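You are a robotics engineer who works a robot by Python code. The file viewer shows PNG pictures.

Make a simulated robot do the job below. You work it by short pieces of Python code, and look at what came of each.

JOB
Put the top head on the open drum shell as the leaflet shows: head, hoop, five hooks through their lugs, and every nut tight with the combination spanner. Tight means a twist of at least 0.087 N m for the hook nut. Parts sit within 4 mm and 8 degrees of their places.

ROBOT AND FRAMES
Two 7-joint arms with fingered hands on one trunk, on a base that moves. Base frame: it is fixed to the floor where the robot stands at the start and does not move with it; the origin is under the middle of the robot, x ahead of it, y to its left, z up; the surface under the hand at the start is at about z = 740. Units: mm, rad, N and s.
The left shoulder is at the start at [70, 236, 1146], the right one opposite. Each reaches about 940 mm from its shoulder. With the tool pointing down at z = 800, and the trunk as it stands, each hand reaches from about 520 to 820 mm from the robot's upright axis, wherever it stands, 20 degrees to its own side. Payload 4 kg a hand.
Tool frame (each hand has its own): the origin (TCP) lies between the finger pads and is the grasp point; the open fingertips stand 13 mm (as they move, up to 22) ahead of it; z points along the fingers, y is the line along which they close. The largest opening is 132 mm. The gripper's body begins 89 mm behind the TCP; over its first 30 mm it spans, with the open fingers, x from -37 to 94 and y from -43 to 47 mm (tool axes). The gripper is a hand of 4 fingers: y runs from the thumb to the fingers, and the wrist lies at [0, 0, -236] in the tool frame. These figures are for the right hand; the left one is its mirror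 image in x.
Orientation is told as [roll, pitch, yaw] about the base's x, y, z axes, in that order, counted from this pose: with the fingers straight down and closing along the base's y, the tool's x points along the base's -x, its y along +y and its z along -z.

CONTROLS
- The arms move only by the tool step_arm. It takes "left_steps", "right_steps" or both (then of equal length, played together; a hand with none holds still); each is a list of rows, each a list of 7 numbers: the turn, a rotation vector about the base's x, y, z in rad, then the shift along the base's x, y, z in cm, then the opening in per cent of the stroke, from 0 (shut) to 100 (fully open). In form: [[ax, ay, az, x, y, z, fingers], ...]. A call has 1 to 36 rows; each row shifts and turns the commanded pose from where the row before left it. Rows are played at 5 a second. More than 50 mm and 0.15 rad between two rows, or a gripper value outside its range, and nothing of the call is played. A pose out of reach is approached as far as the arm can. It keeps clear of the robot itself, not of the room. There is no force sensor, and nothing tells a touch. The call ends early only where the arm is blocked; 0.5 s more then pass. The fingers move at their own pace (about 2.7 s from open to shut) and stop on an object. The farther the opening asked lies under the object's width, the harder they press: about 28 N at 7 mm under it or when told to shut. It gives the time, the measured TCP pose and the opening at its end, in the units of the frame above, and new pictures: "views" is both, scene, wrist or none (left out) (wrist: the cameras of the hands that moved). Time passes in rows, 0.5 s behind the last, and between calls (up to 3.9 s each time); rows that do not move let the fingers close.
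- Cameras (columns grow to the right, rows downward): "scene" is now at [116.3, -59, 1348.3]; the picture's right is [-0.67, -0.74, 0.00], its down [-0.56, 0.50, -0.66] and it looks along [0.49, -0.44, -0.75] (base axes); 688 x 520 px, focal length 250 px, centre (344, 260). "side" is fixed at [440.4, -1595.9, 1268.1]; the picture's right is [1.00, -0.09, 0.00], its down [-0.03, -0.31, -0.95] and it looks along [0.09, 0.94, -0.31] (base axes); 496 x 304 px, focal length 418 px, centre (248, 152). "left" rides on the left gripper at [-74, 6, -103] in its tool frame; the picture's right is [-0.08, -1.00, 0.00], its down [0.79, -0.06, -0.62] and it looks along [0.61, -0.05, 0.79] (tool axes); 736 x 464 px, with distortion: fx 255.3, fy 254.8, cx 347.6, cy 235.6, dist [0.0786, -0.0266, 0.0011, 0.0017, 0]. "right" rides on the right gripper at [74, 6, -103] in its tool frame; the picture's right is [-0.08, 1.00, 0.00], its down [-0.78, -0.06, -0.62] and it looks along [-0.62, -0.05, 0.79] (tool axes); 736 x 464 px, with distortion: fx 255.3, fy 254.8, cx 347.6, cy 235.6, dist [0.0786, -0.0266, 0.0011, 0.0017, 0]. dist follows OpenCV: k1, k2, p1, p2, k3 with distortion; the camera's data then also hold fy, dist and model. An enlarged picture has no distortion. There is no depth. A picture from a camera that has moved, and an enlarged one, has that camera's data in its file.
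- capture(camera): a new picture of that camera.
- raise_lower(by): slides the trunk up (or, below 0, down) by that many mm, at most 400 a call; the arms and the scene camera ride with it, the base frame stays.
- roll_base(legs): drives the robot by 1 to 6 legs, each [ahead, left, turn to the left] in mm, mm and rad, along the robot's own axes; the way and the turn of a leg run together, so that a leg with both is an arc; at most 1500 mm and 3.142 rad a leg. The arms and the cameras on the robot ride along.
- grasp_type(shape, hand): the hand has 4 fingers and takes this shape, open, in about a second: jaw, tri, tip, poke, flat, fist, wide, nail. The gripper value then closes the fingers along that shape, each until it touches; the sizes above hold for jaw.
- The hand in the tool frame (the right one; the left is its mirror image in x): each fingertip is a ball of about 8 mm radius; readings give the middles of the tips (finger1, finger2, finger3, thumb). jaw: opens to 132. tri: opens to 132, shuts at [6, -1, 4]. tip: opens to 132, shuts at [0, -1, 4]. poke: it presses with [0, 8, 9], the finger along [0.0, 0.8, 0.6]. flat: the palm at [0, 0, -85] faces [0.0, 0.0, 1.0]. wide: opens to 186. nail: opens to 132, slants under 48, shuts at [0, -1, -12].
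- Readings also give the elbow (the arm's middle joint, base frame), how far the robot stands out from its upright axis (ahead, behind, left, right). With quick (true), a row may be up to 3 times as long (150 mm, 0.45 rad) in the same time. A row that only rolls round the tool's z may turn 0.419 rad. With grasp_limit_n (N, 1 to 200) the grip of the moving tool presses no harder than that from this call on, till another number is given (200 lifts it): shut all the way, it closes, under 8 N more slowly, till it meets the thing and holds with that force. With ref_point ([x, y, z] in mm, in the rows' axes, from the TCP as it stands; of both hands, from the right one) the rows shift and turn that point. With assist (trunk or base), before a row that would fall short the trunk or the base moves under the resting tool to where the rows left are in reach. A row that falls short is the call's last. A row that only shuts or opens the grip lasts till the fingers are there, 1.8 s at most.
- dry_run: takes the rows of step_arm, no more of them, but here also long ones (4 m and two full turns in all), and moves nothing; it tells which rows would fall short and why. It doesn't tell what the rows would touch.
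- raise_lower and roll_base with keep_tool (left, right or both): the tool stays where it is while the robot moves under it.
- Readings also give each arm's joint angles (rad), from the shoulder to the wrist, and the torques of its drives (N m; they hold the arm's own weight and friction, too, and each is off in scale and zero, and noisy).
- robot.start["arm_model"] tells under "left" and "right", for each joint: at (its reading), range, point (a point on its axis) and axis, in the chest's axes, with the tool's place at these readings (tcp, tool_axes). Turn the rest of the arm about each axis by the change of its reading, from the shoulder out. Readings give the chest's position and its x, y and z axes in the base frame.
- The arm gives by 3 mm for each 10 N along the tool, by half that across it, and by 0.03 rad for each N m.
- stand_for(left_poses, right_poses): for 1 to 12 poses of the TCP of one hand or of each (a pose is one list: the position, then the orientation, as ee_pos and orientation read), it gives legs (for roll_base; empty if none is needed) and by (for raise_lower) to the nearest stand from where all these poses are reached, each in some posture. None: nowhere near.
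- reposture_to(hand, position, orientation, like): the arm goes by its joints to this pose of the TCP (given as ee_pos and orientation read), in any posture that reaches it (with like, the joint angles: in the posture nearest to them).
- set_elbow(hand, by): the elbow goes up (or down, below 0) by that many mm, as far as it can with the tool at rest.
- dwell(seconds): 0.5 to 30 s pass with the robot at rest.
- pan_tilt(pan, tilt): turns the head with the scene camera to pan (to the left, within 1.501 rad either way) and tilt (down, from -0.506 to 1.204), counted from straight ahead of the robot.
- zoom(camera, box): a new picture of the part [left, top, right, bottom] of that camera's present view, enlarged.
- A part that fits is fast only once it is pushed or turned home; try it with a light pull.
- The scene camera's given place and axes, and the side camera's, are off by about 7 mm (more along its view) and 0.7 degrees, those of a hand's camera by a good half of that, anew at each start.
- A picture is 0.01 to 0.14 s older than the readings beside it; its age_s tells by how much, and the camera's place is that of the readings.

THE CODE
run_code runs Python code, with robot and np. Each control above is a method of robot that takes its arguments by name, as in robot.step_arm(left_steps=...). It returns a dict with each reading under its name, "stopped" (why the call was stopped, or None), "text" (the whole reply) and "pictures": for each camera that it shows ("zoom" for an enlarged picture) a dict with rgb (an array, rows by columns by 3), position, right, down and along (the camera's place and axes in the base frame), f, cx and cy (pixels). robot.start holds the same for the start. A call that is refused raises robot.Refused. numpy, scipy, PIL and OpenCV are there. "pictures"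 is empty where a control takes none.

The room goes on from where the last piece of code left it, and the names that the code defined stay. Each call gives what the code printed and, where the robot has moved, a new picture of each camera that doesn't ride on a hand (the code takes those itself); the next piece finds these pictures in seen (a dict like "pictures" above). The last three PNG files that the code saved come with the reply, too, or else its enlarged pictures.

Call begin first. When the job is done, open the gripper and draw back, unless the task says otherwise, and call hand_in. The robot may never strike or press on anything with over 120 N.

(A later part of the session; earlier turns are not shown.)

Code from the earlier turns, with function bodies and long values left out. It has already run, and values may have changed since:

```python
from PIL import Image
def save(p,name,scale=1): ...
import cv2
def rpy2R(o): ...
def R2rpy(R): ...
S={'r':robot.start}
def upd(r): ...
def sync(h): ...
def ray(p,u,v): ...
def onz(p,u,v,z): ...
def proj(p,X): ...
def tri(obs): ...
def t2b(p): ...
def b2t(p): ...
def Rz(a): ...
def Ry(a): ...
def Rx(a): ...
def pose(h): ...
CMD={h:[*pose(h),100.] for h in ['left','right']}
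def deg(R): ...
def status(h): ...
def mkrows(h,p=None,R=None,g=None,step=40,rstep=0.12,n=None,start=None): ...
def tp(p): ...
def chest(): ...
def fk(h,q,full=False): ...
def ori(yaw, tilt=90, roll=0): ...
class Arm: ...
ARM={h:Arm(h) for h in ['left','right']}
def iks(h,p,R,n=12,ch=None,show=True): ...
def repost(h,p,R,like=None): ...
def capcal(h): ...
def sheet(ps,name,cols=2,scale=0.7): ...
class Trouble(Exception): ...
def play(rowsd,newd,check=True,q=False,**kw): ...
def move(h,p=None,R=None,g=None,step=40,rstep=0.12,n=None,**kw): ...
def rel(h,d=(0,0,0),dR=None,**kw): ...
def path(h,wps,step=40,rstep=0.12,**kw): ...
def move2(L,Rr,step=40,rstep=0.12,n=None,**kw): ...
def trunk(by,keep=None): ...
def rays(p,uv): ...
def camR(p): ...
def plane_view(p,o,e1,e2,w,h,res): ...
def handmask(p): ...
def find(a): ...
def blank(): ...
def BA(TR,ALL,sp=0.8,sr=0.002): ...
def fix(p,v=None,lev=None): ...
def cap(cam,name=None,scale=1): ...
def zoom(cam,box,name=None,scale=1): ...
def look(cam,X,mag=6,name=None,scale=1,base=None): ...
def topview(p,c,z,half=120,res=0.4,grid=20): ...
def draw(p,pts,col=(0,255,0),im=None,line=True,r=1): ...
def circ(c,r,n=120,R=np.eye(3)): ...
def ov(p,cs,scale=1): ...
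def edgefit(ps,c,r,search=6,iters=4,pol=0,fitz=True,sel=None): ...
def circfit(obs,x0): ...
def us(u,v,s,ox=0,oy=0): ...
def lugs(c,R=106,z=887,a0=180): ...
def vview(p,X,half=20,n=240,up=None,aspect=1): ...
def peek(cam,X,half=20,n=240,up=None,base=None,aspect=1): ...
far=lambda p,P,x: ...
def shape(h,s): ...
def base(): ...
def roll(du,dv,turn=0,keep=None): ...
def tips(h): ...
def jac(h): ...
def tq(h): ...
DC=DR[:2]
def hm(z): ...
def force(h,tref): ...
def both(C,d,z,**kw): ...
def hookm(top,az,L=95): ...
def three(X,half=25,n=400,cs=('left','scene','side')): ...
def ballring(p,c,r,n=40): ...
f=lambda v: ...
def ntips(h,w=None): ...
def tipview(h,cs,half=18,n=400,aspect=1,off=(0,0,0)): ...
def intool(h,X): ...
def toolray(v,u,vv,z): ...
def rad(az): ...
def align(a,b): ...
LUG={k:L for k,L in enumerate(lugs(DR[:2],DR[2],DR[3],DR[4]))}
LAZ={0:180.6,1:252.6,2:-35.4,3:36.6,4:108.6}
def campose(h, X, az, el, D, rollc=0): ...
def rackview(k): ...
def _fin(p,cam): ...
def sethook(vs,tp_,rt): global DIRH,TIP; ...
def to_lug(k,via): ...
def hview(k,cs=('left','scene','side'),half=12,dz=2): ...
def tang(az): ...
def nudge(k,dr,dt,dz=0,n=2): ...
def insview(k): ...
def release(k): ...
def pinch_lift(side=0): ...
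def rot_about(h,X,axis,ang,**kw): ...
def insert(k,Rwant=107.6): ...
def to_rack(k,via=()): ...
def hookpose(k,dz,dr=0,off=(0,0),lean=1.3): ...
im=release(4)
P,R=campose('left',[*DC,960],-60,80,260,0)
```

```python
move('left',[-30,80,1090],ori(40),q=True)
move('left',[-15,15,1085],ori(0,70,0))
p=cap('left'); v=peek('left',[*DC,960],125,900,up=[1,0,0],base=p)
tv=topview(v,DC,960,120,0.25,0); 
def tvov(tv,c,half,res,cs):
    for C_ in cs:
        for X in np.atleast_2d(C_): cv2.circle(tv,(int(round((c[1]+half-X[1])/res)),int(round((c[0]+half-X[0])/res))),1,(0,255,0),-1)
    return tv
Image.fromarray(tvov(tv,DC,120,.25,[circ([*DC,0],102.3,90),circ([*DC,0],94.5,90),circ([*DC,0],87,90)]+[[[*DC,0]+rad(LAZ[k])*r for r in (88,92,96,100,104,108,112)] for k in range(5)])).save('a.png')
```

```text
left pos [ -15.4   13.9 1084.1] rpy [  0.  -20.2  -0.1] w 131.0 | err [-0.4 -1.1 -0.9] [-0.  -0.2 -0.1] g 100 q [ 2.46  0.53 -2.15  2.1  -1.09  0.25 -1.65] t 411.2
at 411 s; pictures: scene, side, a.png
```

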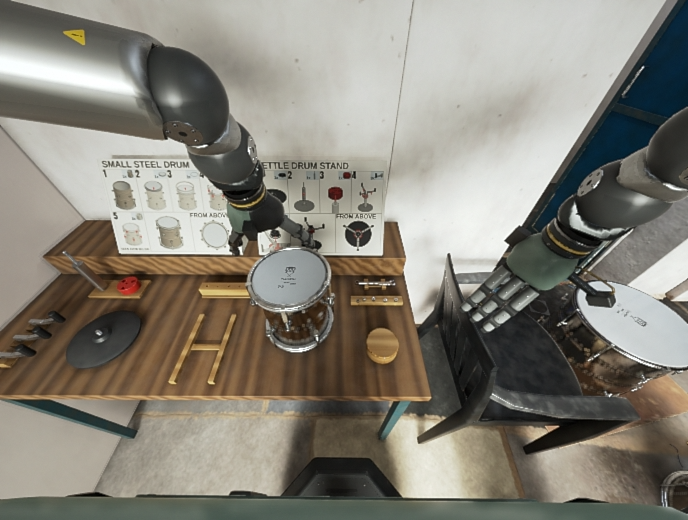

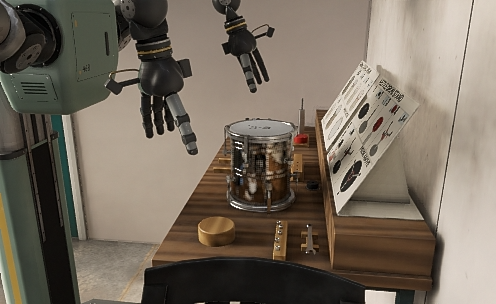

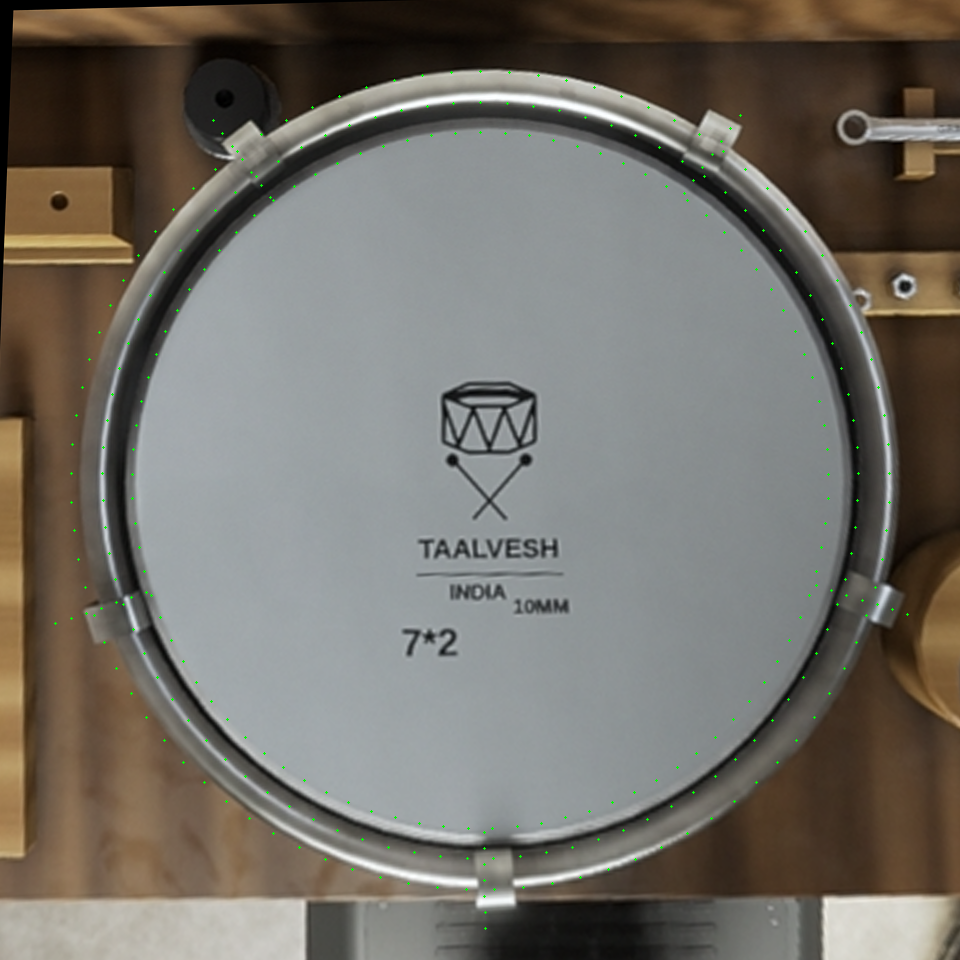

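```python
move('left',[-120,200,1080],ori(0,75,0),q=True)
shape('right','nail')
move('right',[0,-280,950],ori(60),g=20,q=True); move('right',[70,-250,850],ori(90))
n1=peek('right',[72,-245,765],45,420,up=[1,0,0],aspect=0.6+2.0)
move('right',[40,-250,850],ori(20))
n2=peek('right',[72,-245,765],45,420,up=[1,0,0],aspect=2.6)
def topv(p,c,z,hu,hv,res,grid=10):
    W=int(2*hv/res);H=int(2*hu/res); im,_=plane_view(p,np.array([c[0]+hu,c[1]+hv,z],float),np.array([0,-1.,0]),np.array([-1.,0,0]),W,H,res); im=im.copy()
    if grid:
        for k in range(int(np.ceil((c[1]-hv)/grid)),int((c[1]+hv)//grid)+1):
            x=int(round((c[1]+hv-k*grid)/res)); cv2.putText(im,str(k*grid),(x-14,12),0,0.35,(0,255,0),1)
            for j in range(int(np.ceil((c[0]-hu)/grid)),int((c[0]+hu)//grid)+1):
                y=int(round((c[0]+hu-j*grid)/res)); cv2.circle(im,(x,y),1,(0,255,0),-1)
                if k==int((c[1]+hv)//grid): cv2.putText(im,str(j*grid),(0,y+4),0,0.35,(0,255,0),1)
    return im
n3=peek('side',[72,-245,762],30,420,aspect=1.2)
sheet([topv(p,[75,-245],767.5,22,85,0.15) for p in (n1,n2,n3)],'a.png',1,1); save(n3,'b.png')
```

```text
right pos [  70.5 -250.7  849.7] rpy [-0.2  0.3 90.2] w 26.6 | err [ 0.5 -0.7 -0.3] [-0.3 -0.2  0.2] g 20 q [ 1.79  0.24 -2.2   1.33 -1.05  0.33 -0.46] t 418.0
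right pos [  40.8 -251.5  849.4] rpy [ 0.1  0.2 19.8] w 26.6 | err [ 0.8 -1.5 -0.6] [-0.   0.2 -0.2] g 20 q [ 1.66  0.36 -1.92  1.42 -1.26  0.13  0.72] t 420.7
at 421 s; pictures: scene, side, a.png, b.png
```

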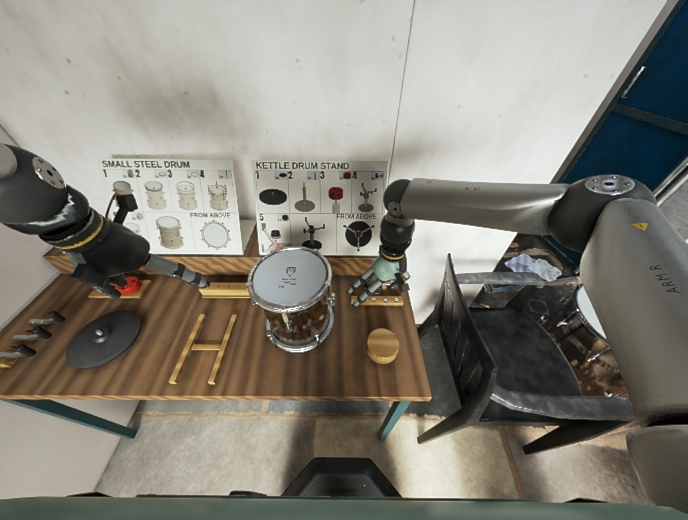

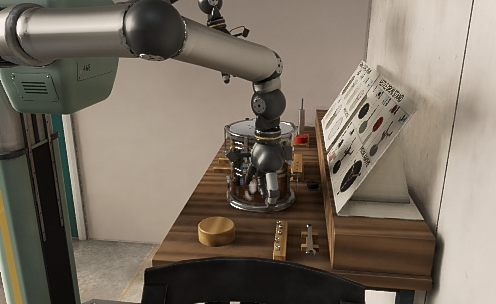

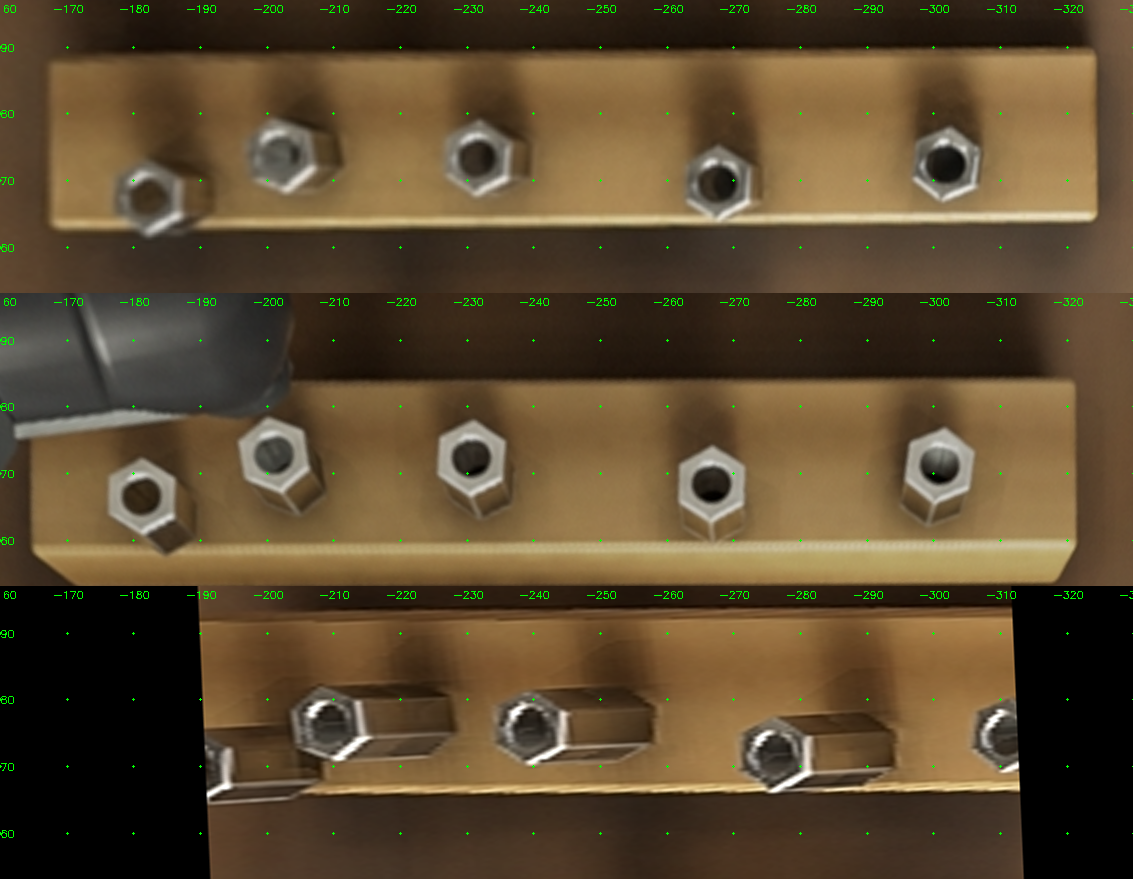

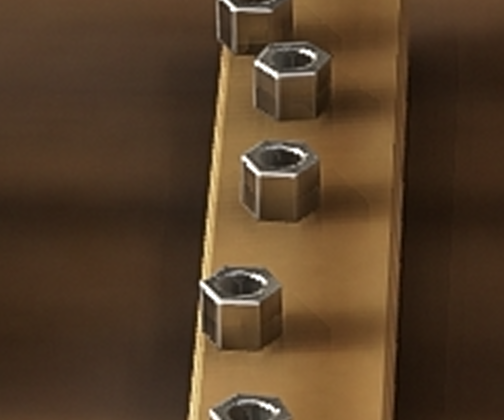

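```python
NUT=[np.array(x) for x in [(73.4,-301.4,759.6),(70.3,-266.6,759.6),(74.3,-229.6,759.6),(74.8,-199.4,759.6),(68.4,-179.2,759.6)]]
def hexm(c,a0=0,h=7.8,R=np.eye(3)):
    a=np.radians(a0+60*np.arange(6)); P=np.c_[5.77*np.cos(a),5.77*np.sin(a),0*a]; return np.array(c)+np.vstack([P+[0,0,h/2],P-[0,0,h/2]])@R.T
RN=ori(120)
move('right',[70,-290,850],RN,g=15,q=True); move('right',[*NUT[0][:2],772],step=20); print(S['r']['right_fingertips'])
def rt(h='right'):
    p,R=pose(h); return p+np.array(S['r'][h+'_fingertips'])[[1,3]]@R.T
vs=[peek(c,NUT[0]+[0,0,8],25,400) for c in ('right','scene','side')]
sheet([ov(v,[hexm(NUT[0]),rt()]) for v in vs],'a.png',3,1)
```

```text
right pos [  73.1 -302.8  770.8] rpy [  0.    0.  119.9] w 19.7 | err [-0.3 -1.4 -1.2] [ 0.   0.  -0.1] g 15 q [ 1.63  0.32 -2.2   1.23 -1.    0.24 -1.13] t 425.5
[[22.9, 100.3, -9.4], [0.0, 17.9, -11.2], [-23.1, 100.4, -10.3], [-0.4, -19.9, -13.1]]
at 426 s; pictures: scene, side, a.png
```

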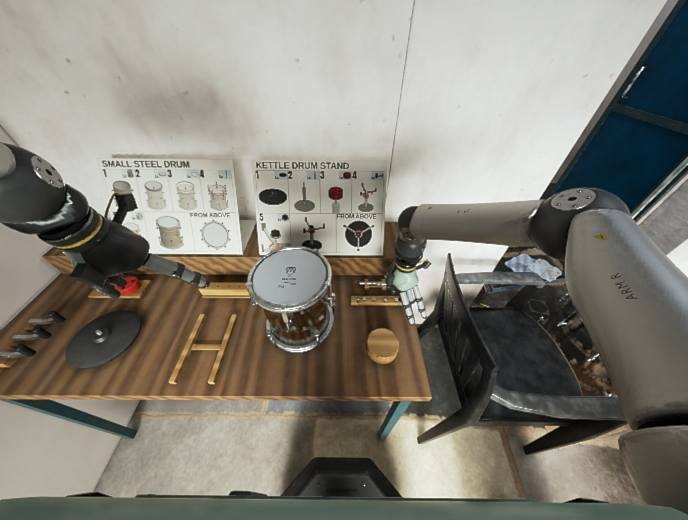

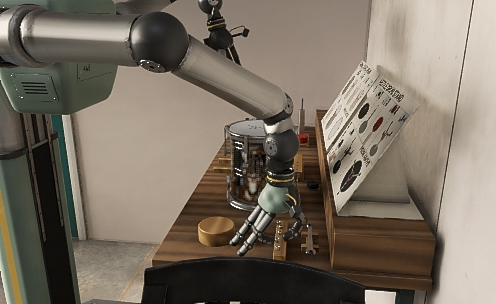

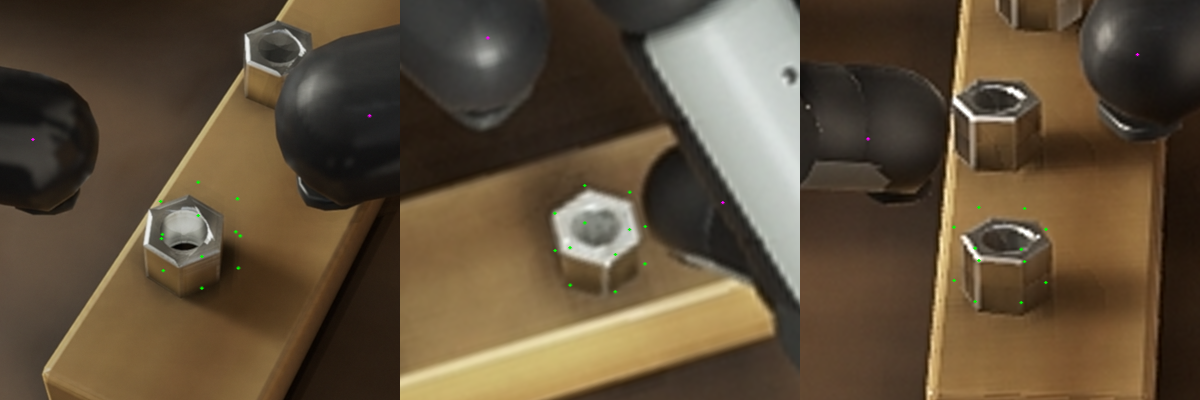

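```python
def touchdown(h,zmin,dz=1.0,F=3.0,pre=None):
    t1=tq(h)
    while CMD[h][0][2]-dz>=zmin:
        rel(h,[0,0,-dz],n=1,q=True); f=force(h,t1); print('z %.1f %.1f'%(CMD[h][0][2],pose(h)[0][2]),f.round(1),end=' | ')
        if f[2]>F: break
    print()
rel('right',[0.3,0.6,-12],n=4,q=True); touchdown('right',751)
vs=[peek(c,NUT[0]+[0,0,3],20,400) for c in ('right','scene','side')]
sheet(vs,'a.png',3,1); status('right')
```

```text
z 759.0 757.8 [ 0.2 -0.4 -0.1] | z 758.0 757.0 [ 0.1 -0.5 -0.2] | z 757.0 756.5 [ 0.1 -0.1 -0.2] | z 756.0 755.3 [-0.1 -0.3 -0. ] | z 755.0 754.4 [ 0.1 -0.3  0.1] | z 754.0 753.5 [ 0.1 -0.1 -0.4] | z 753.0 751.6 [-0.1 -0.3 -0.2] | z 752.0 752.0 [0.6 0.1 0.8] | z 751.0 752.1 [ 0.3 -0.1  5.1] | 
right pos [  72.9 -301.4  752.1] rpy [ -0.1   0.  120. ] w 20.0 | err [-0.8 -0.6  1.1] [ 0.1 -0.1  0. ] g 15 q [ 1.59  0.3  -2.2   1.19 -0.98  0.23 -1.13] t 431.8
at 432 s; pictures: scene, side, a.png
```

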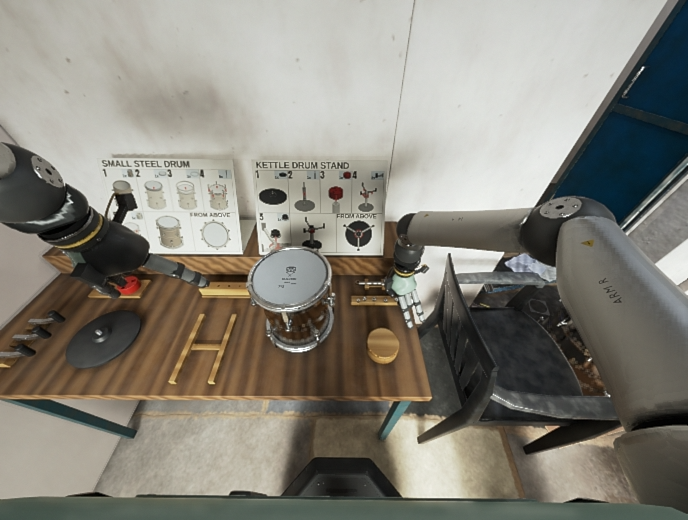

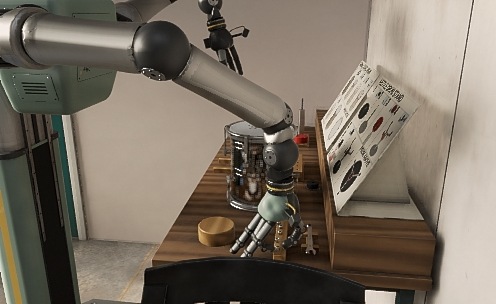

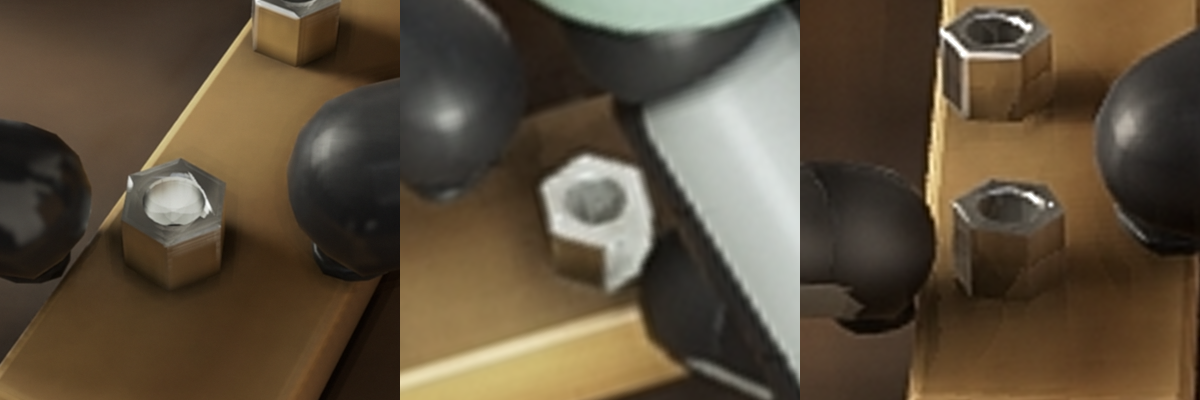

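```python
def reltool(h,d,**kw): return rel(h,CMD[h][1]@np.array(d,float),**kw)
rel('right',[0,0,2.0],n=1,q=True); reltool('right',[0,1.3,0],n=1,q=True); rel('right',[0,0,-0.7],n=1,q=True)
move('right',g=0,grasp_limit_n=5,q=True); move('right',n=4); print(S['r']['right_fingertips'])
a=peek('right',NUT[0]+[0,0,3],20,400)
rel('right',[0,0,24],step=8)
p=pose('right')[0]
sheet([a]+[peek(c,p+[0,0,6],20,400) for c in ('right','side')],'a.png',3,1)
```

```text
right pos [  72.9 -302.9  750.4] rpy [  0.   0. 120.] w 8.9 | err [ 0.4 -1.4 -1.9] [0. 0. 0.] g 0 q [ 1.59  0.3  -2.2   1.2  -0.98  0.23 -1.13] t 435.9
[[23.0, 87.2, -1.4], [0.2, 14.5, -10.9], [-23.0, 87.9, -0.8], [0.2, -8.7, -13.3]]
right pos [  73.5 -301.1  774.4] rpy [  0.   0. 120.] w 8.6 | err [ 0.9  0.3 -1.9] [0. 0. 0.] g 0 q [ 1.63  0.32 -2.19  1.25 -1.01  0.23 -1.12] t 437.0
at 437 s; pictures: scene, side, a.png
```

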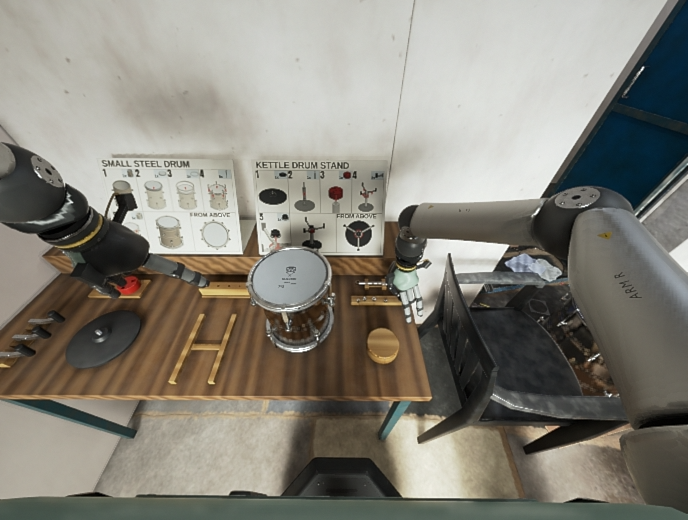

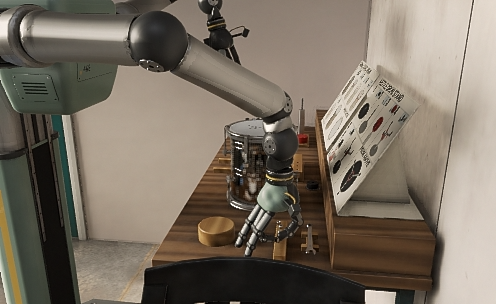

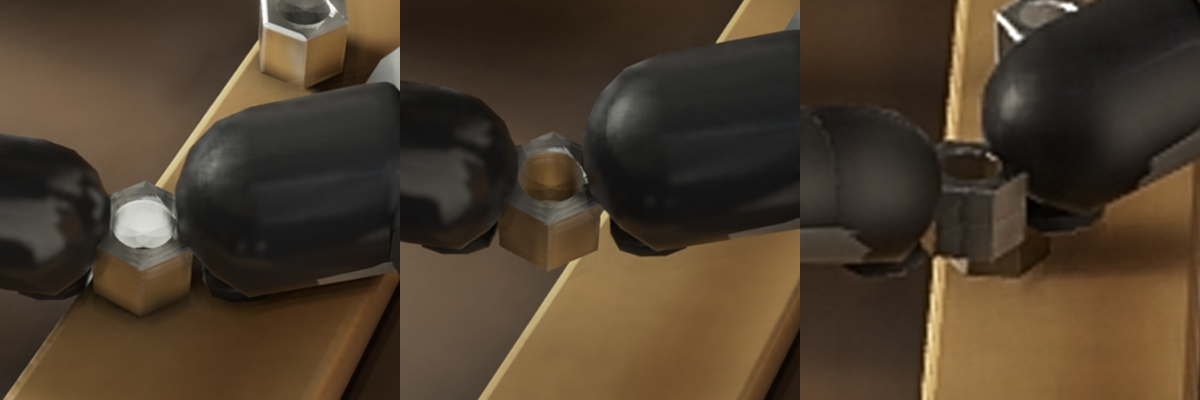

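```python
move('right',[70,-300,815],step=15,q=True); move('right',[-95,-239,815],step=20)
vs=[peek(c,[-82,-240.7,772],50,400) for c in ('right','scene','side')]
sheet([ov(v,[circ([-82,-240.7,777],35,40),circ([-82,-240.7,739.5],35,40)]) for v in vs],'a.png',3,1)
```

```text
right pos [ -94.9 -239.5  814.6] rpy [ -0.1   0.1 119.9] w 8.6 | err [ 0.1 -0.5 -0.4] [-0.  -0.2 -0.1] g 0 q [ 1.7   0.44 -2.05  1.95 -1.14 -0.05 -0.63] t 440.3
at 440 s; pictures: scene, side, a.png
```

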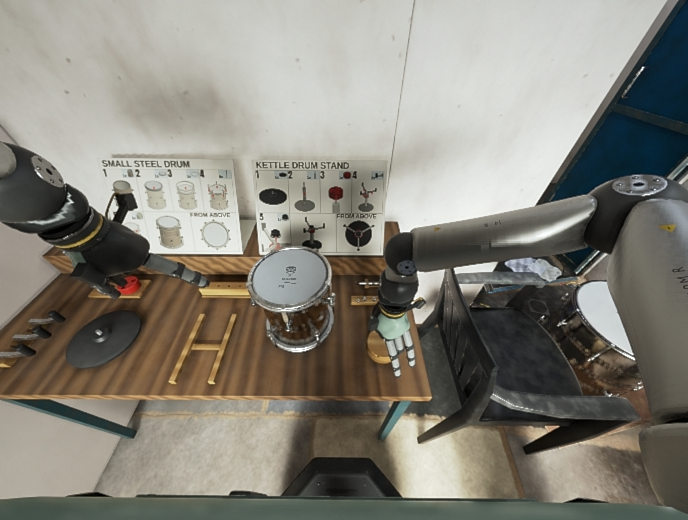

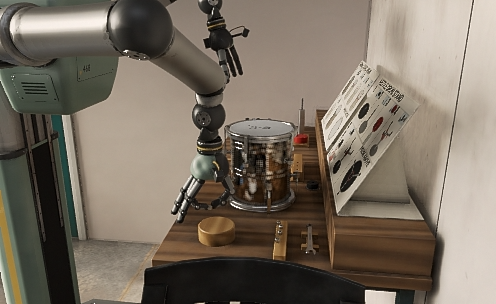

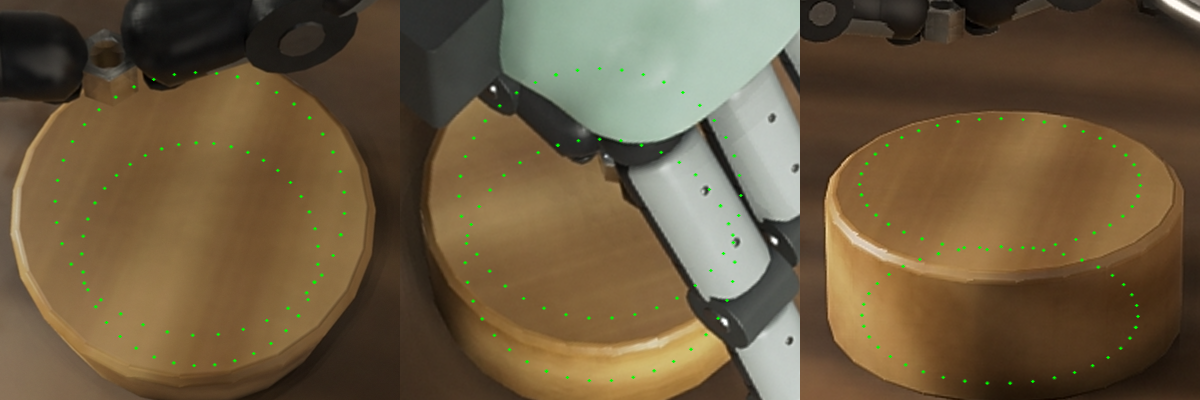

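```python
move('right',[-110,-238.5,790],step=15,q=True); move('right',[-110,-238.5,777],step=5,q=True); touchdown('right',769,F=1.8)
a=peek('side',[-112,-240,780],20,400)
rel('right',[0,0,0.8],n=1,q=True); move('right',g=15,q=True); move('right',n=2,q=True); rel('right',[0,0,30],step=10)
vs=[peek(c,[-112,-240,779],20,400) for c in ('right','side')]
sheet([a]+[ov(v,[hexm([-112.5,-240,778.9])]) for v in vs],'a.png',3,1)
```

```text
z 776.0 773.4 [-0.1  0.2 -0.1] | z 775.0 774.0 [-0.1  0.  -0.3] | z 774.0 772.6 [0.4 0.1 0.7] | z 773.0 772.6 [ 0.9  0.3 -0.4] | z 772.0 772.2 [0.7 0.2 2.6] | 
right pos [-110.2 -239.9  800. ] rpy [ -0.1   0.  119.9] w 20.1 | err [-0.2 -1.4 -2.8] [ 0.1 -0.1 -0.1] g 15 q [ 1.68  0.44 -2.07  1.98 -1.12 -0.08 -0.6 ] t 448.4
at 448 s; pictures: scene, side, a.png
```

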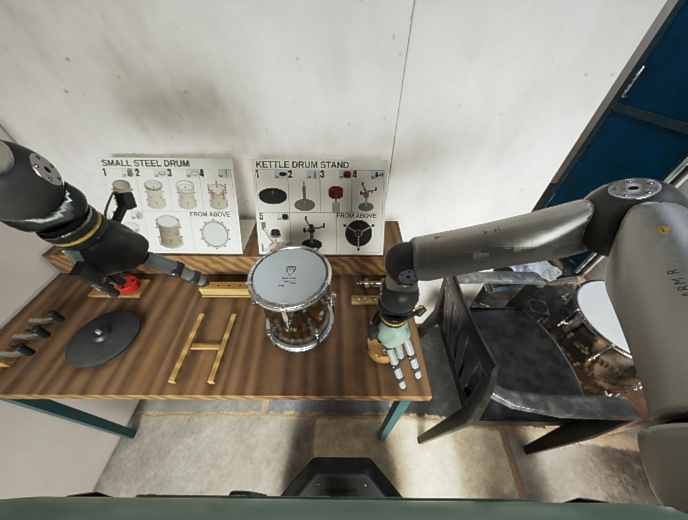

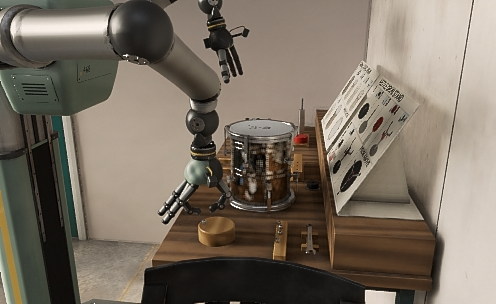

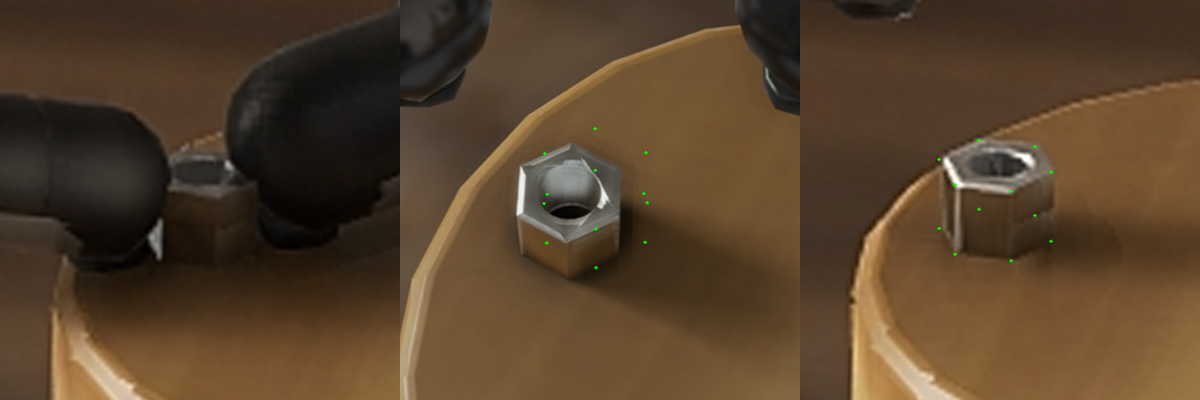

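```python
def chain(h,poses,ch,q0):
    A=ARM[h]; q=np.array(q0,float); out=[]
    for p,R in poses:
        q,er,P=A.ik(np.array(p,float)-ch,R,q,iters=50); out.append((q,er,A.margin(q),ch+P[3]))
    return out
poses=[([-118,-241,785],ori(0,4,180)),([-170,-200,880],ori(0,0,120)),([-170,-150,880],ori(0,0,60)),([-108,0,866],ori(0,-4,0)),([-108,0,866],ori(-30,-4,0)),([-108,0,866],ori(35,-4,0))]
poses2=[poses[0],([-170,-200,880],ori(0,0,240)),([-170,-150,880],ori(0,0,300))]+poses[3:]
for c in [(-700,0,1226),(-760,0,1200),(-760,100,1200),(-800,60,1150),(-700,100,1226)]:
  for nm,ps in [('a',poses),('b',poses2)]:
    o=chain('right',ps,np.array(c,float),[0,0.1,-0.3,1.9,0.3,-0.5,1.3]); print(c,nm,[ (round(float(x[1]),0),round(float(x[2]),2)) for x in o])
  for x in o[:1]+o[3:]: print('      ',x[0].round(2),x[3].round(0))
```

```text
(-700, 0, 1226) a [(0.0, 0.61), (0.0, 0.47), (0.0, 0.5), (0.0, 0.45), (61.0, 0.02), (0.0, 0.83)]
(-700, 0, 1226) b [(0.0, 0.61), (0.0, 0.4), (145.0, 0.02), (619.0, 0.02), (644.0, 0.02), (871.0, 0.02)]
       [-0.28  0.21 -0.21  1.71  0.25  0.06  1.75] [-696. -299.  890.]
       [-0.16 -0.38  0.5   1.71 -0.75  0.06  2.98] [-658. -118.  898.]
       [-0.06 -0.38  0.42  1.46 -0.39  0.76  2.98] [-623. -116.  898.]
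       [ 0.72 -0.38  1.55  1.82 -1.45 -1.2   2.98] [-413. -133.  976.]
(-760, 0, 1200) a [(0.0, 0.59), (0.0, 0.52), (0.0, 0.56), (0.0, 0.45), (86.0, 0.02), (0.0, 0.91)]
(-760, 0, 1200) b [(0.0, 0.59), (0.0, 0.37), (151.0, 0.02), (647.0, 0.02), (697.0, 0.02), (377.0, 0.02)]
       [-0.12  0.19 -0.2   1.65  0.21 -0.03  1.75] [-704. -294.  858.]
       [-0.02 -0.38  0.47  1.71 -0.57 -0.06  2.98] [-671. -118.  873.]
       [ 0.11 -0.38  0.41  1.44 -0.18  0.73  2.98] [-628. -116.  879.]
       [ 1.69 -0.38  2.55  1.83  0.18 -1.75  1.79] [-364. -120. 1217.]
(-760, 100, 1200) a [(0.0, 0.65), (0.0, 0.52), (0.0, 0.52), (0.0, 0.65), (0.0, 0.13), (0.0, 0.87)]
(-760, 100, 1200) b [(0.0, 0.65), (0.0, 0.31), (242.0, 0.02), (703.0, 0.02), (672.0, 0.02), (171.0, 0.02)]
       [-0.14  0.25  0.05  1.61 -0.03  0.03  1.83] [-708. -222.  864.]
       [ 0.11 -0.38  0.71  1.9  -0.69 -0.29  2.98] [-633.  -23.  875.]
       [ 0.12 -0.38  0.45  1.58 -0.12  0.59  2.98] [-626.  -17.  879.]
       [ 1.55 -0.38  2.55  1.68 -0.23 -1.81  2.27] [-365.  -20. 1168.]
(-800, 60, 1150) a [(0.0, 0.63), (0.0, 0.49), (0.0, 0.5), (0.0, 0.6), (0.0, 0.06), (0.0, 0.88)]
(-800, 60, 1150) b [(0.0, 0.63), (0.0, 0.33), (198.0, 0.02), (657.0, 0.02), (691.0, 0.02), (263.0, 0.02)]
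       [-0.04  0.23 -0.03  1.67  0.02 -0.13  1.8 ] [-713. -251.  812.]
       [ 0.12 -0.38  0.49  1.84 -0.44 -0.28  2.98] [-665.  -58.  829.]
       [ 0.22 -0.38  0.32  1.52  0.12  0.6   2.98] [-632.  -54.  839.]
       [ 1.69 -0.38  2.55  1.73 -0.14 -1.7   2.25] [-404.  -60. 1164.]
(-700, 100, 1226) a [(0.0, 0.66), (0.0, 0.47), (0.0, 0.46), (0.0, 0.64), (0.0, 0.14), (0.0, 0.77)]
(-700, 100, 1226) b [(0.0, 0.66), (0.0, 0.32), (236.0, 0.02), (689.0, 0.02), (637.0, 0.02), (368.0, 0.02)]
       [-0.3   0.26  0.05  1.67  0.01  0.12  1.84] [-700. -225.  897.]
       [-0.02 -0.38  0.77  1.89 -0.88 -0.14  2.98] [-616.  -25.  896.]
       [-0.04 -0.38  0.48  1.61 -0.34  0.64  2.98] [-617.  -18.  898.]
       [ 1.32 -0.2   2.55  1.46 -1.45 -1.86  2.97] [-307.  -83. 1116.]
at 448 s; pictures: none, as the robot has not moved
```

```python
poses=[([-116,-237,785],ori(-60,4,0)),([-200,-150,860],ori(-30,0,60)),([-200,-50,880],ori(-10,0,120)),([-108,0,866],ori(0,-4,180)),([-108,0,866],ori(-35,-4,180)),([-108,0,866],ori(28,-4,180))]
poses2=[poses[0],([-200,-150,860],ori(-30,0,-60)),([-200,-50,880],ori(-10,0,-120))]+poses[3:]
for c in [(-640,-130,1226),(-660,-150,1200),(-660,-170,1250),(-680,-160,1200)]:
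  for nm,ps in [('b',poses2),('a',poses)]:
    o=chain('left',ps,np.array(c,float),[0,0.1,-0.3,1.9,0.3,-0.5,1.3]); print(c,nm,[ (round(float(x[1]),0),round(float(x[2]),2)) for x in o])
    if max(x[1] for x in o)<1:
      for x in o[:1]+o[3:]: print('      ',x[0].round(2),x[3].round(0))
  o=chain('right',[([73,-300,752],RN),([70,-180,752],RN),([135,-240,765],ori(90)),([-98,0,975],ori(90)),([-98,0,975],ori(60,60))],np.array(c,float),S['r']['right_joint angles']); print('   right',[ (round(float(x[1]),0),round(float(x[2]),2)) for x in o])
```

```text
(-640, -130, 1226) b [(0.0, 0.61), (0.0, 0.45), (120.0, 0.02), (656.0, 0.02), (684.0, 0.02), (579.0, 0.02)]
(-640, -130, 1226) a [(0.0, 0.61), (0.0, 0.49), (0.0, 0.39), (0.0, 0.59), (0.0, 0.64), (0.0, 0.24)]
       [ 0.09  0.21 -0.56  1.46 -0.51  0.16  1.7 ] [-515.  162.  887.]
       [-0.16  0.36 -0.82  1.88  0.87  0.02 -1.45] [-605.  209.  894.]
       [-0.02  0.83 -0.82  1.88  0.39  0.22 -0.96] [-557.  348.  974.]
       [-0.16 -0.16 -0.68  1.63  1.13  0.26 -1.69] [-604.   32.  887.]
   right [(137.0, 0.02), (300.0, 0.02), (384.0, 0.02), (0.0, 0.1), (0.0, 0.48)]
(-660, -150, 1200) b [(0.0, 0.63), (0.0, 0.42), (139.0, 0.02), (661.0, 0.02), (698.0, 0.02), (1322.0, 0.02)]
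(-660, -150, 1200) a [(0.0, 0.63), (0.0, 0.42), (0.0, 0.31), (0.0, 0.57), (0.0, 0.61), (0.0, 0.28)]
       [ 0.12  0.23 -0.5   1.51 -0.57  0.12  1.75] [-525.  151.  864.]
       [-0.13  0.41 -0.78  1.94  0.84 -0.07 -1.44] [-612.  206.  872.]
       [-0.    0.88 -0.76  1.9   0.35  0.19 -0.89] [-570.  341.  961.]
       [-0.12 -0.12 -0.66  1.7   1.11  0.17 -1.75] [-610.   26.  857.]
   right [(253.0, 0.02), (337.0, 0.02), (375.0, 0.02), (33.0, 0.02), (0.0, 0.47)]
(-660, -170, 1250) b [(0.0, 0.64), (0.0, 0.41), (149.0, 0.02), (820.0, 0.02), (615.0, 0.02), (1319.0, 0.02)]
(-660, -170, 1250) a [(0.0, 0.64), (0.0, 0.55), (0.0, 0.46), (0.0, 0.63), (0.0, 0.77), (0.0, 0.31)]
       [ 0.14  0.24 -0.51  1.34 -0.57  0.26  1.69] [-519.  135.  916.]
       [-0.14  0.43 -0.77  1.8   0.84  0.04 -1.31] [-614.  190.  924.]
       [-0.    0.84 -0.79  1.74  0.37  0.33 -0.88] [-571.  311. 1001.]
       [-0.13 -0.09 -0.61  1.57  1.09  0.22 -1.6 ] [-611.   16.  905.]
   right [(325.0, 0.02), (364.0, 0.02), (388.0, 0.02), (89.0, 0.02), (0.0, 0.48)]
(-680, -160, 1200) b [(0.0, 0.63), (0.0, 0.42), (151.0, 0.02), (702.0, 0.02), (725.0, 0.02), (959.0, 0.02)]
(-680, -160, 1200) a [(0.0, 0.63), (0.0, 0.44), (0.0, 0.34), (0.0, 0.6), (0.0, 0.66), (0.0, 0.3)]
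       [ 0.16  0.23 -0.48  1.45 -0.6   0.14  1.76] [-529.  142.  868.]
       [-0.09  0.42 -0.76  1.91  0.82 -0.09 -1.39] [-617.  201.  874.]
       [ 0.04  0.87 -0.74  1.85  0.31  0.21 -0.86] [-580.  329.  960.]
       [-0.07 -0.1  -0.64  1.67  1.11  0.14 -1.72] [-612.   22.  856.]
   right [(332.0, 0.02), (358.0, 0.02), (384.0, 0.02), (95.0, 0.02), (0.0, 0.48)]
at 448 s; pictures: none, as the robot has not moved
```

```python
move('right',[-30,-330,1000],ori(60,80),q=True)
move('left',[-120,280,1080],q=True)
roll(-110,-15)
o=iks('left',[-230,250,950],ori(-10,10,0),n=10)
```

```text
Traceback (most recent call last):
  File "code106", line 3, in <module>
    move('left',[-120,280,1080],q=True)
    ~~~~^^^^^^^^^^^^^^^^^^^^^^^^^^^^^^^
  File "code15", line 26, in move
    return play({h:rows},{h:new},**kw)
  File "code15", line 13, in play
    raise Trouble('dry: '+d['text'][:500])
Trouble: dry: left hand would fall short: row 2 (row 2: joint 1, 3, 5 at its end (1 is at the shoulder); short by 29.0 mm and 0.0 rad; another posture of the arm reaches the last pose; with assist the robot looks for a place from which the rows are in reach)
left fingertips at the last pose, as now bent (base frame): [[575.0, -81.0, 1081.0], [553.0, -77.0, 1074.0], [531.0, -71.0, 1069.0], [519.0, -222.0, 1077.0]]
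at 451 s; pictures: scene, side
```

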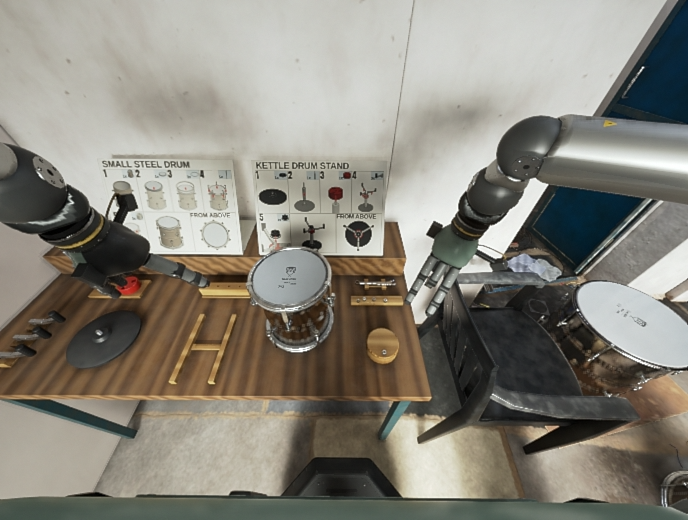

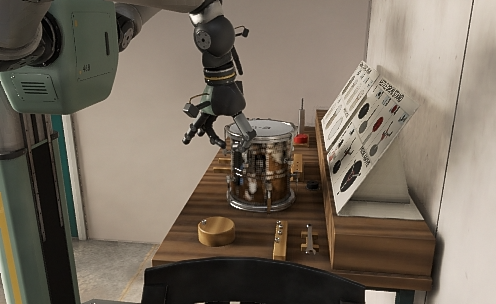

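```python
roll(-110,-15)
def preview(h,q1,n=9):
    cp,cR=chest(); q0=np.array(S['r'][h+'_joint angles'])
    for s in np.linspace(0,1,n):
        p,R,P,A=ARM[h].fk(q0+s*(np.array(q1)-q0)); print('  tcp',(cp+cR@p).round(0),'wrist',(cp+cR@P[5]).round(0),'elbow',(cp+cR@P[3]).round(0))
o=iks('left',[-200,280,1000],ori(-10,20,0),n=12)
for x in o: print(x[0]); preview('left',x[0],6)
```

```text
base (array([-652.325, -144.375]), np.float64(-0.14323944878270595))
left pos [-228.3  185.5 1078.3] rpy [  0.1 -15.2  -0. ] w 131.0 | err [0. 0. 0.] [0. 0. 0.] g 100 q [ 2.72  1.18 -2.28  2.36 -1.44  0.3  -2.05] t 452.6
right pos [-140.3 -347.1  998.3] rpy [ 0.  -9.8 60.1] w 20.0 | err [0. 0. 0.] [0. 0. 0.] g 15 q [ 2.06  0.83 -1.95  1.98 -1.25  0.28  0.12] t 452.6
  q [-0.51  0.44  0.96  2.38 -1.05 -0.22  2.63] margin 0.13 elbow [-714.  263.  949.] 
  q [ 0.76  2.02 -1.63  2.4   0.5  -0.16  2.87] margin 0.12 elbow [-668.  419. 1309.] 
[-0.507  0.441  0.964  2.382 -1.053 -0.215  2.627]
  tcp [-233.  187. 1081.] wrist [-295.  188. 1309.] elbow [-501.  404. 1356.]
  tcp [-206.   46. 1067.] wrist [-275.   96. 1287.] elbow [-402.  374. 1321.]
  tcp [-223. -101. 1084.] wrist [-274.   44. 1264.] elbow [-342.  344. 1206.]
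  tcp [-203. -135. 1145.] wrist [-269.   74. 1233.] elbow [-375.  317. 1057.]
  tcp [-135.    9. 1124.] wrist [-290.  184. 1154.] elbow [-513.  292.  946.]
  tcp [-200.  280. 1000.] wrist [-419.  319. 1081.] elbow [-714.  263.  949.]
[ 0.763  2.016 -1.632  2.398  0.503 -0.16   2.872]
  tcp [-233.  187. 1081.] wrist [-295.  188. 1309.] elbow [-501.  404. 1356.]
  tcp [-218.   89. 1016.] wrist [-279.  186. 1223.] elbow [-496.  425. 1281.]
  tcp [-203.   46.  997.] wrist [-291.  200. 1153.] elbow [-533.  437. 1227.]
  tcp [-183.   77.  990.] wrist [-323.  232. 1102.] elbow [-591.  441. 1213.]
  tcp [-179.  168.  986.] wrist [-369.  275. 1076.] elbow [-645.  435. 1244.]
  tcp [-200.  280. 1000.] wrist [-419.  319. 1081.] elbow [-668.  419. 1309.]
at 453 s; pictures: scene, side
```

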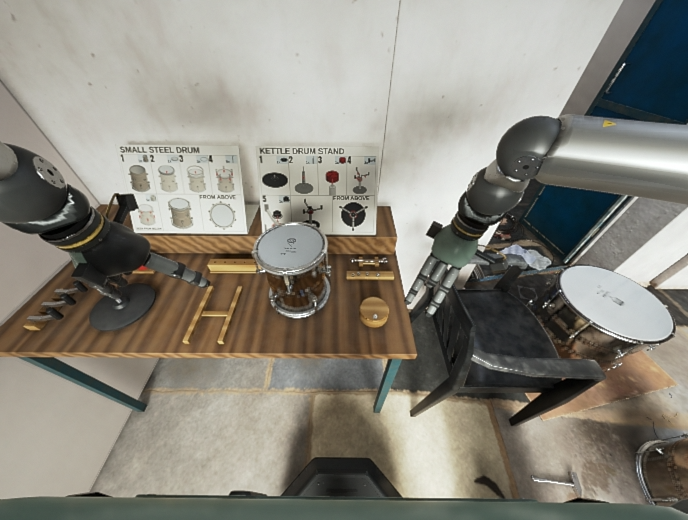

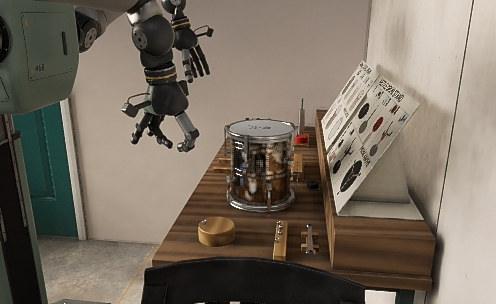

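```python
move('left',[-140,200,1040],ori(60,85,0),q=True); move('left',[-120,220,1020],ori(0,70,180))
move('left',[-70,250,980],ori(0,35,180))
def elbow(h,by):
    r=upd(robot.set_elbow(hand=h,by=by)); print(r['stopped'],b2t(r[h+'_elbow']).round(0)); status(h)
elbow('left',-250)
move('left',[-110,250,920],ori(-10,5,180)); print(b2t(S['r']['left_elbow']))
```

```text
left pos [-122.2  218.6 1021.2] rpy [  0.1  19.7 179.9] w 131.0 | err [-2.2 -1.4  1.2] [-0.1  0.3 -0.1] g 100 q [ 2.3   1.17 -2.15  2.06 -1.3   0.02  0.85] t 458.9
left pos [-72.4 248.9 981.5] rpy [   0.2   54.9 -179.8] w 131.0 | err [-2.4 -1.1  1.5] [-0.1  0.1  0.1] g 100 q [ 2.05  1.57 -2.26  2.23 -0.48 -0.61  0.29] t 461.0
None [-549.  435. 1202.]
left pos [-72.2 248.7 981.4] rpy [   0.2   54.9 -179.8] w 131.0 | err [-2.2 -1.3  1.4] [-0.1  0.1  0.1] g 100 q [ 0.78  1.57 -0.92  2.24 -0.57 -0.59  0.34] t 465.2
left pos [-113.8  250.4  921.6] rpy [  2.5  85.1 172.5] w 131.0 | err [-3.8  0.4  1.6] [-0.2 -0.1  0. ] g 100 q [ 0.34  1.49 -1.37  2.04  0.93 -0.15 -0.46] t 466.7
[-554.958  435.632 1160.4  ]
at 467 s; pictures: scene, side
```

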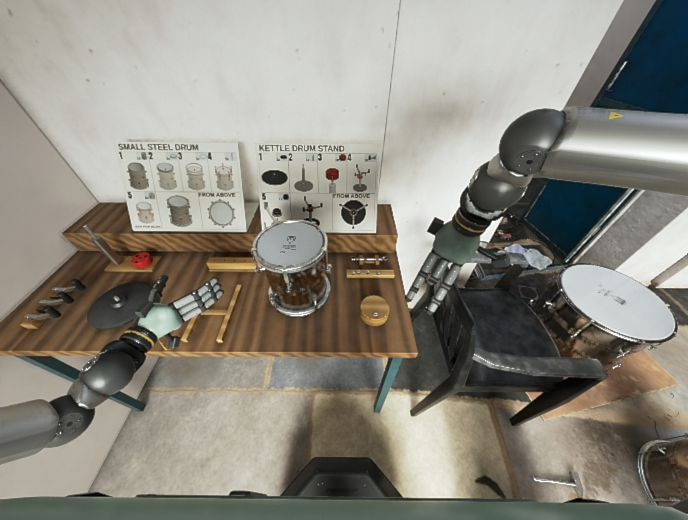

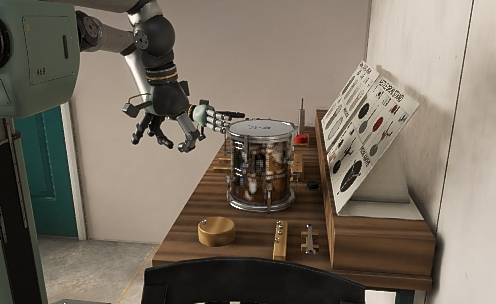

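```python
shape('left','tip'); move('left',[-190,200,900],ori(-15,0,180),g=15,q=True); elbow('left',-170)
move('left',[-200,60,880],ori(-5,-4,180),q=True); move('left',[-140,1.5,866],ori(0,-4,180),step=15); print(b2t(S['r']['left_elbow']))
X=LUG[0]-[0,0,12]
vs=[peek(c,X,18,400) for c in ('left','side','scene')]
def lugm(L): return [circ(L,7.75,24),circ(L-[0,0,9],7.75,24),circ(L-[0,0,15.5],3,12)]
sheet([ov(v,lugm(LUG[0])) for v in vs],'a.png',3,1); save(cap('left'),'b.png')
```

```text
None [-774.  248.  975.]
left pos [-191.5  195.7  902. ] rpy [162.3  89.7 -32.6] w 19.9 | err [-1.5 -4.3  2. ] [-0.1 -0.2  0.1] g 15 q [-0.76  0.44  0.32  2.13 -0.18  0.24 -1.06] t 473.1
left pos [-144.2    2.4  867.5] rpy [-177.7   85.9    2.1] w 19.9 | err [-4.2  0.9  1.5] [ 0.2 -0.1 -0.1] g 15 q [-0.53 -0.09 -0.21  2.01  0.12  0.17 -1.74] t 476.9
[-729.618   48.593  910.   ]
at 477 s; pictures: scene, side, a.png, b.png
```

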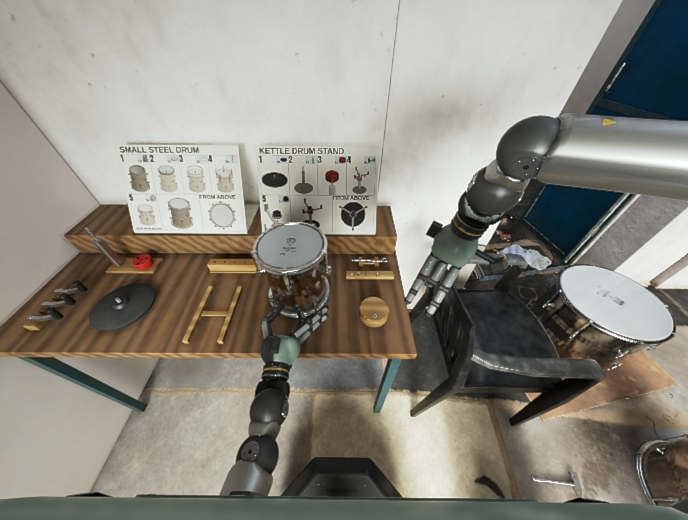

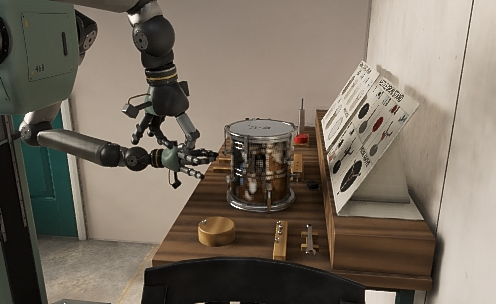

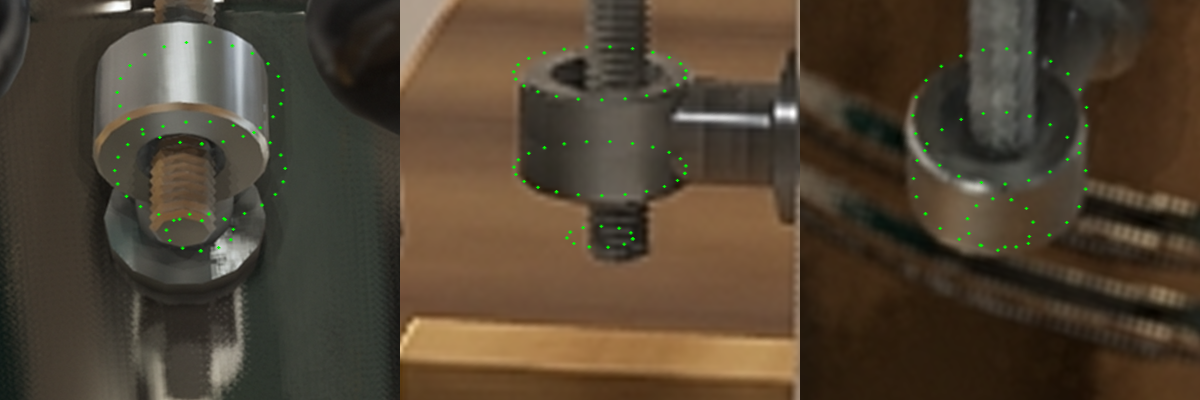

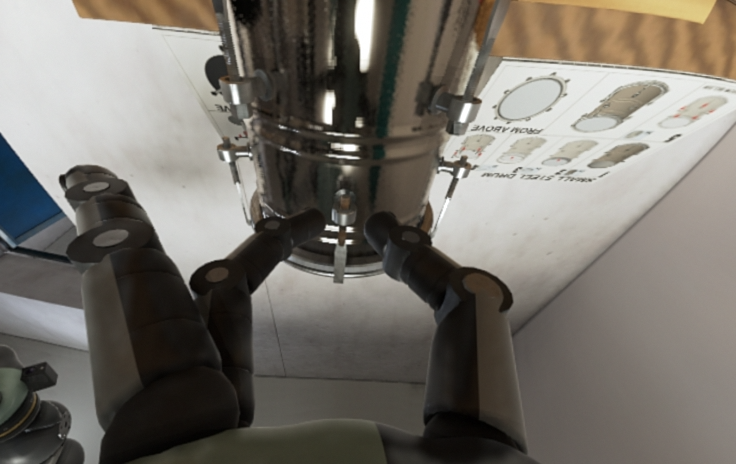

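```python
NP=np.array([-113.5,-241.3,778.9]); RP=ori(-60,4,0)
move('right',[-60,-380,1020],q=True)
move('left',[-200,0,880],q=True)
path('left',[([-215,-40,890],ori(-15,0,120)),([-200,-100,880],ori(-35,0,60)),([-170,-170,840],RP)],rstep=0.14,q=True)
move('left',NP-RP[:,2]*25+[0,0,20],step=15,q=True); move('left',NP-RP[:,2]*4.4+[2,0,14],step=8)
def nutview(X,cs=('left','side','scene'),half=20,a0=0):
    T=ntips('left'); vs=[peek(c,X,half,400) for c in cs]
    return vs,[ov(v,[hexm(NP,a0),ballring(v,T[0],8,24),ballring(v,T[1],9.3,24),T]) for v in vs]
vs,im=nutview(NP+[0,0,6]); sheet(im,'a.png',3,1)
```

```text
left pos [-117.5 -239.   793.6] rpy [ -1.  -86.1 -59.2] w 19.9 | err [-3.8 -1.5  0.4] [-0.1  0.  -0.2] g 15 q [ 0.01 -0.01 -0.17  1.45 -0.88 -0.01  1.49] t 487.5
at 488 s; pictures: scene, side, a.png
```

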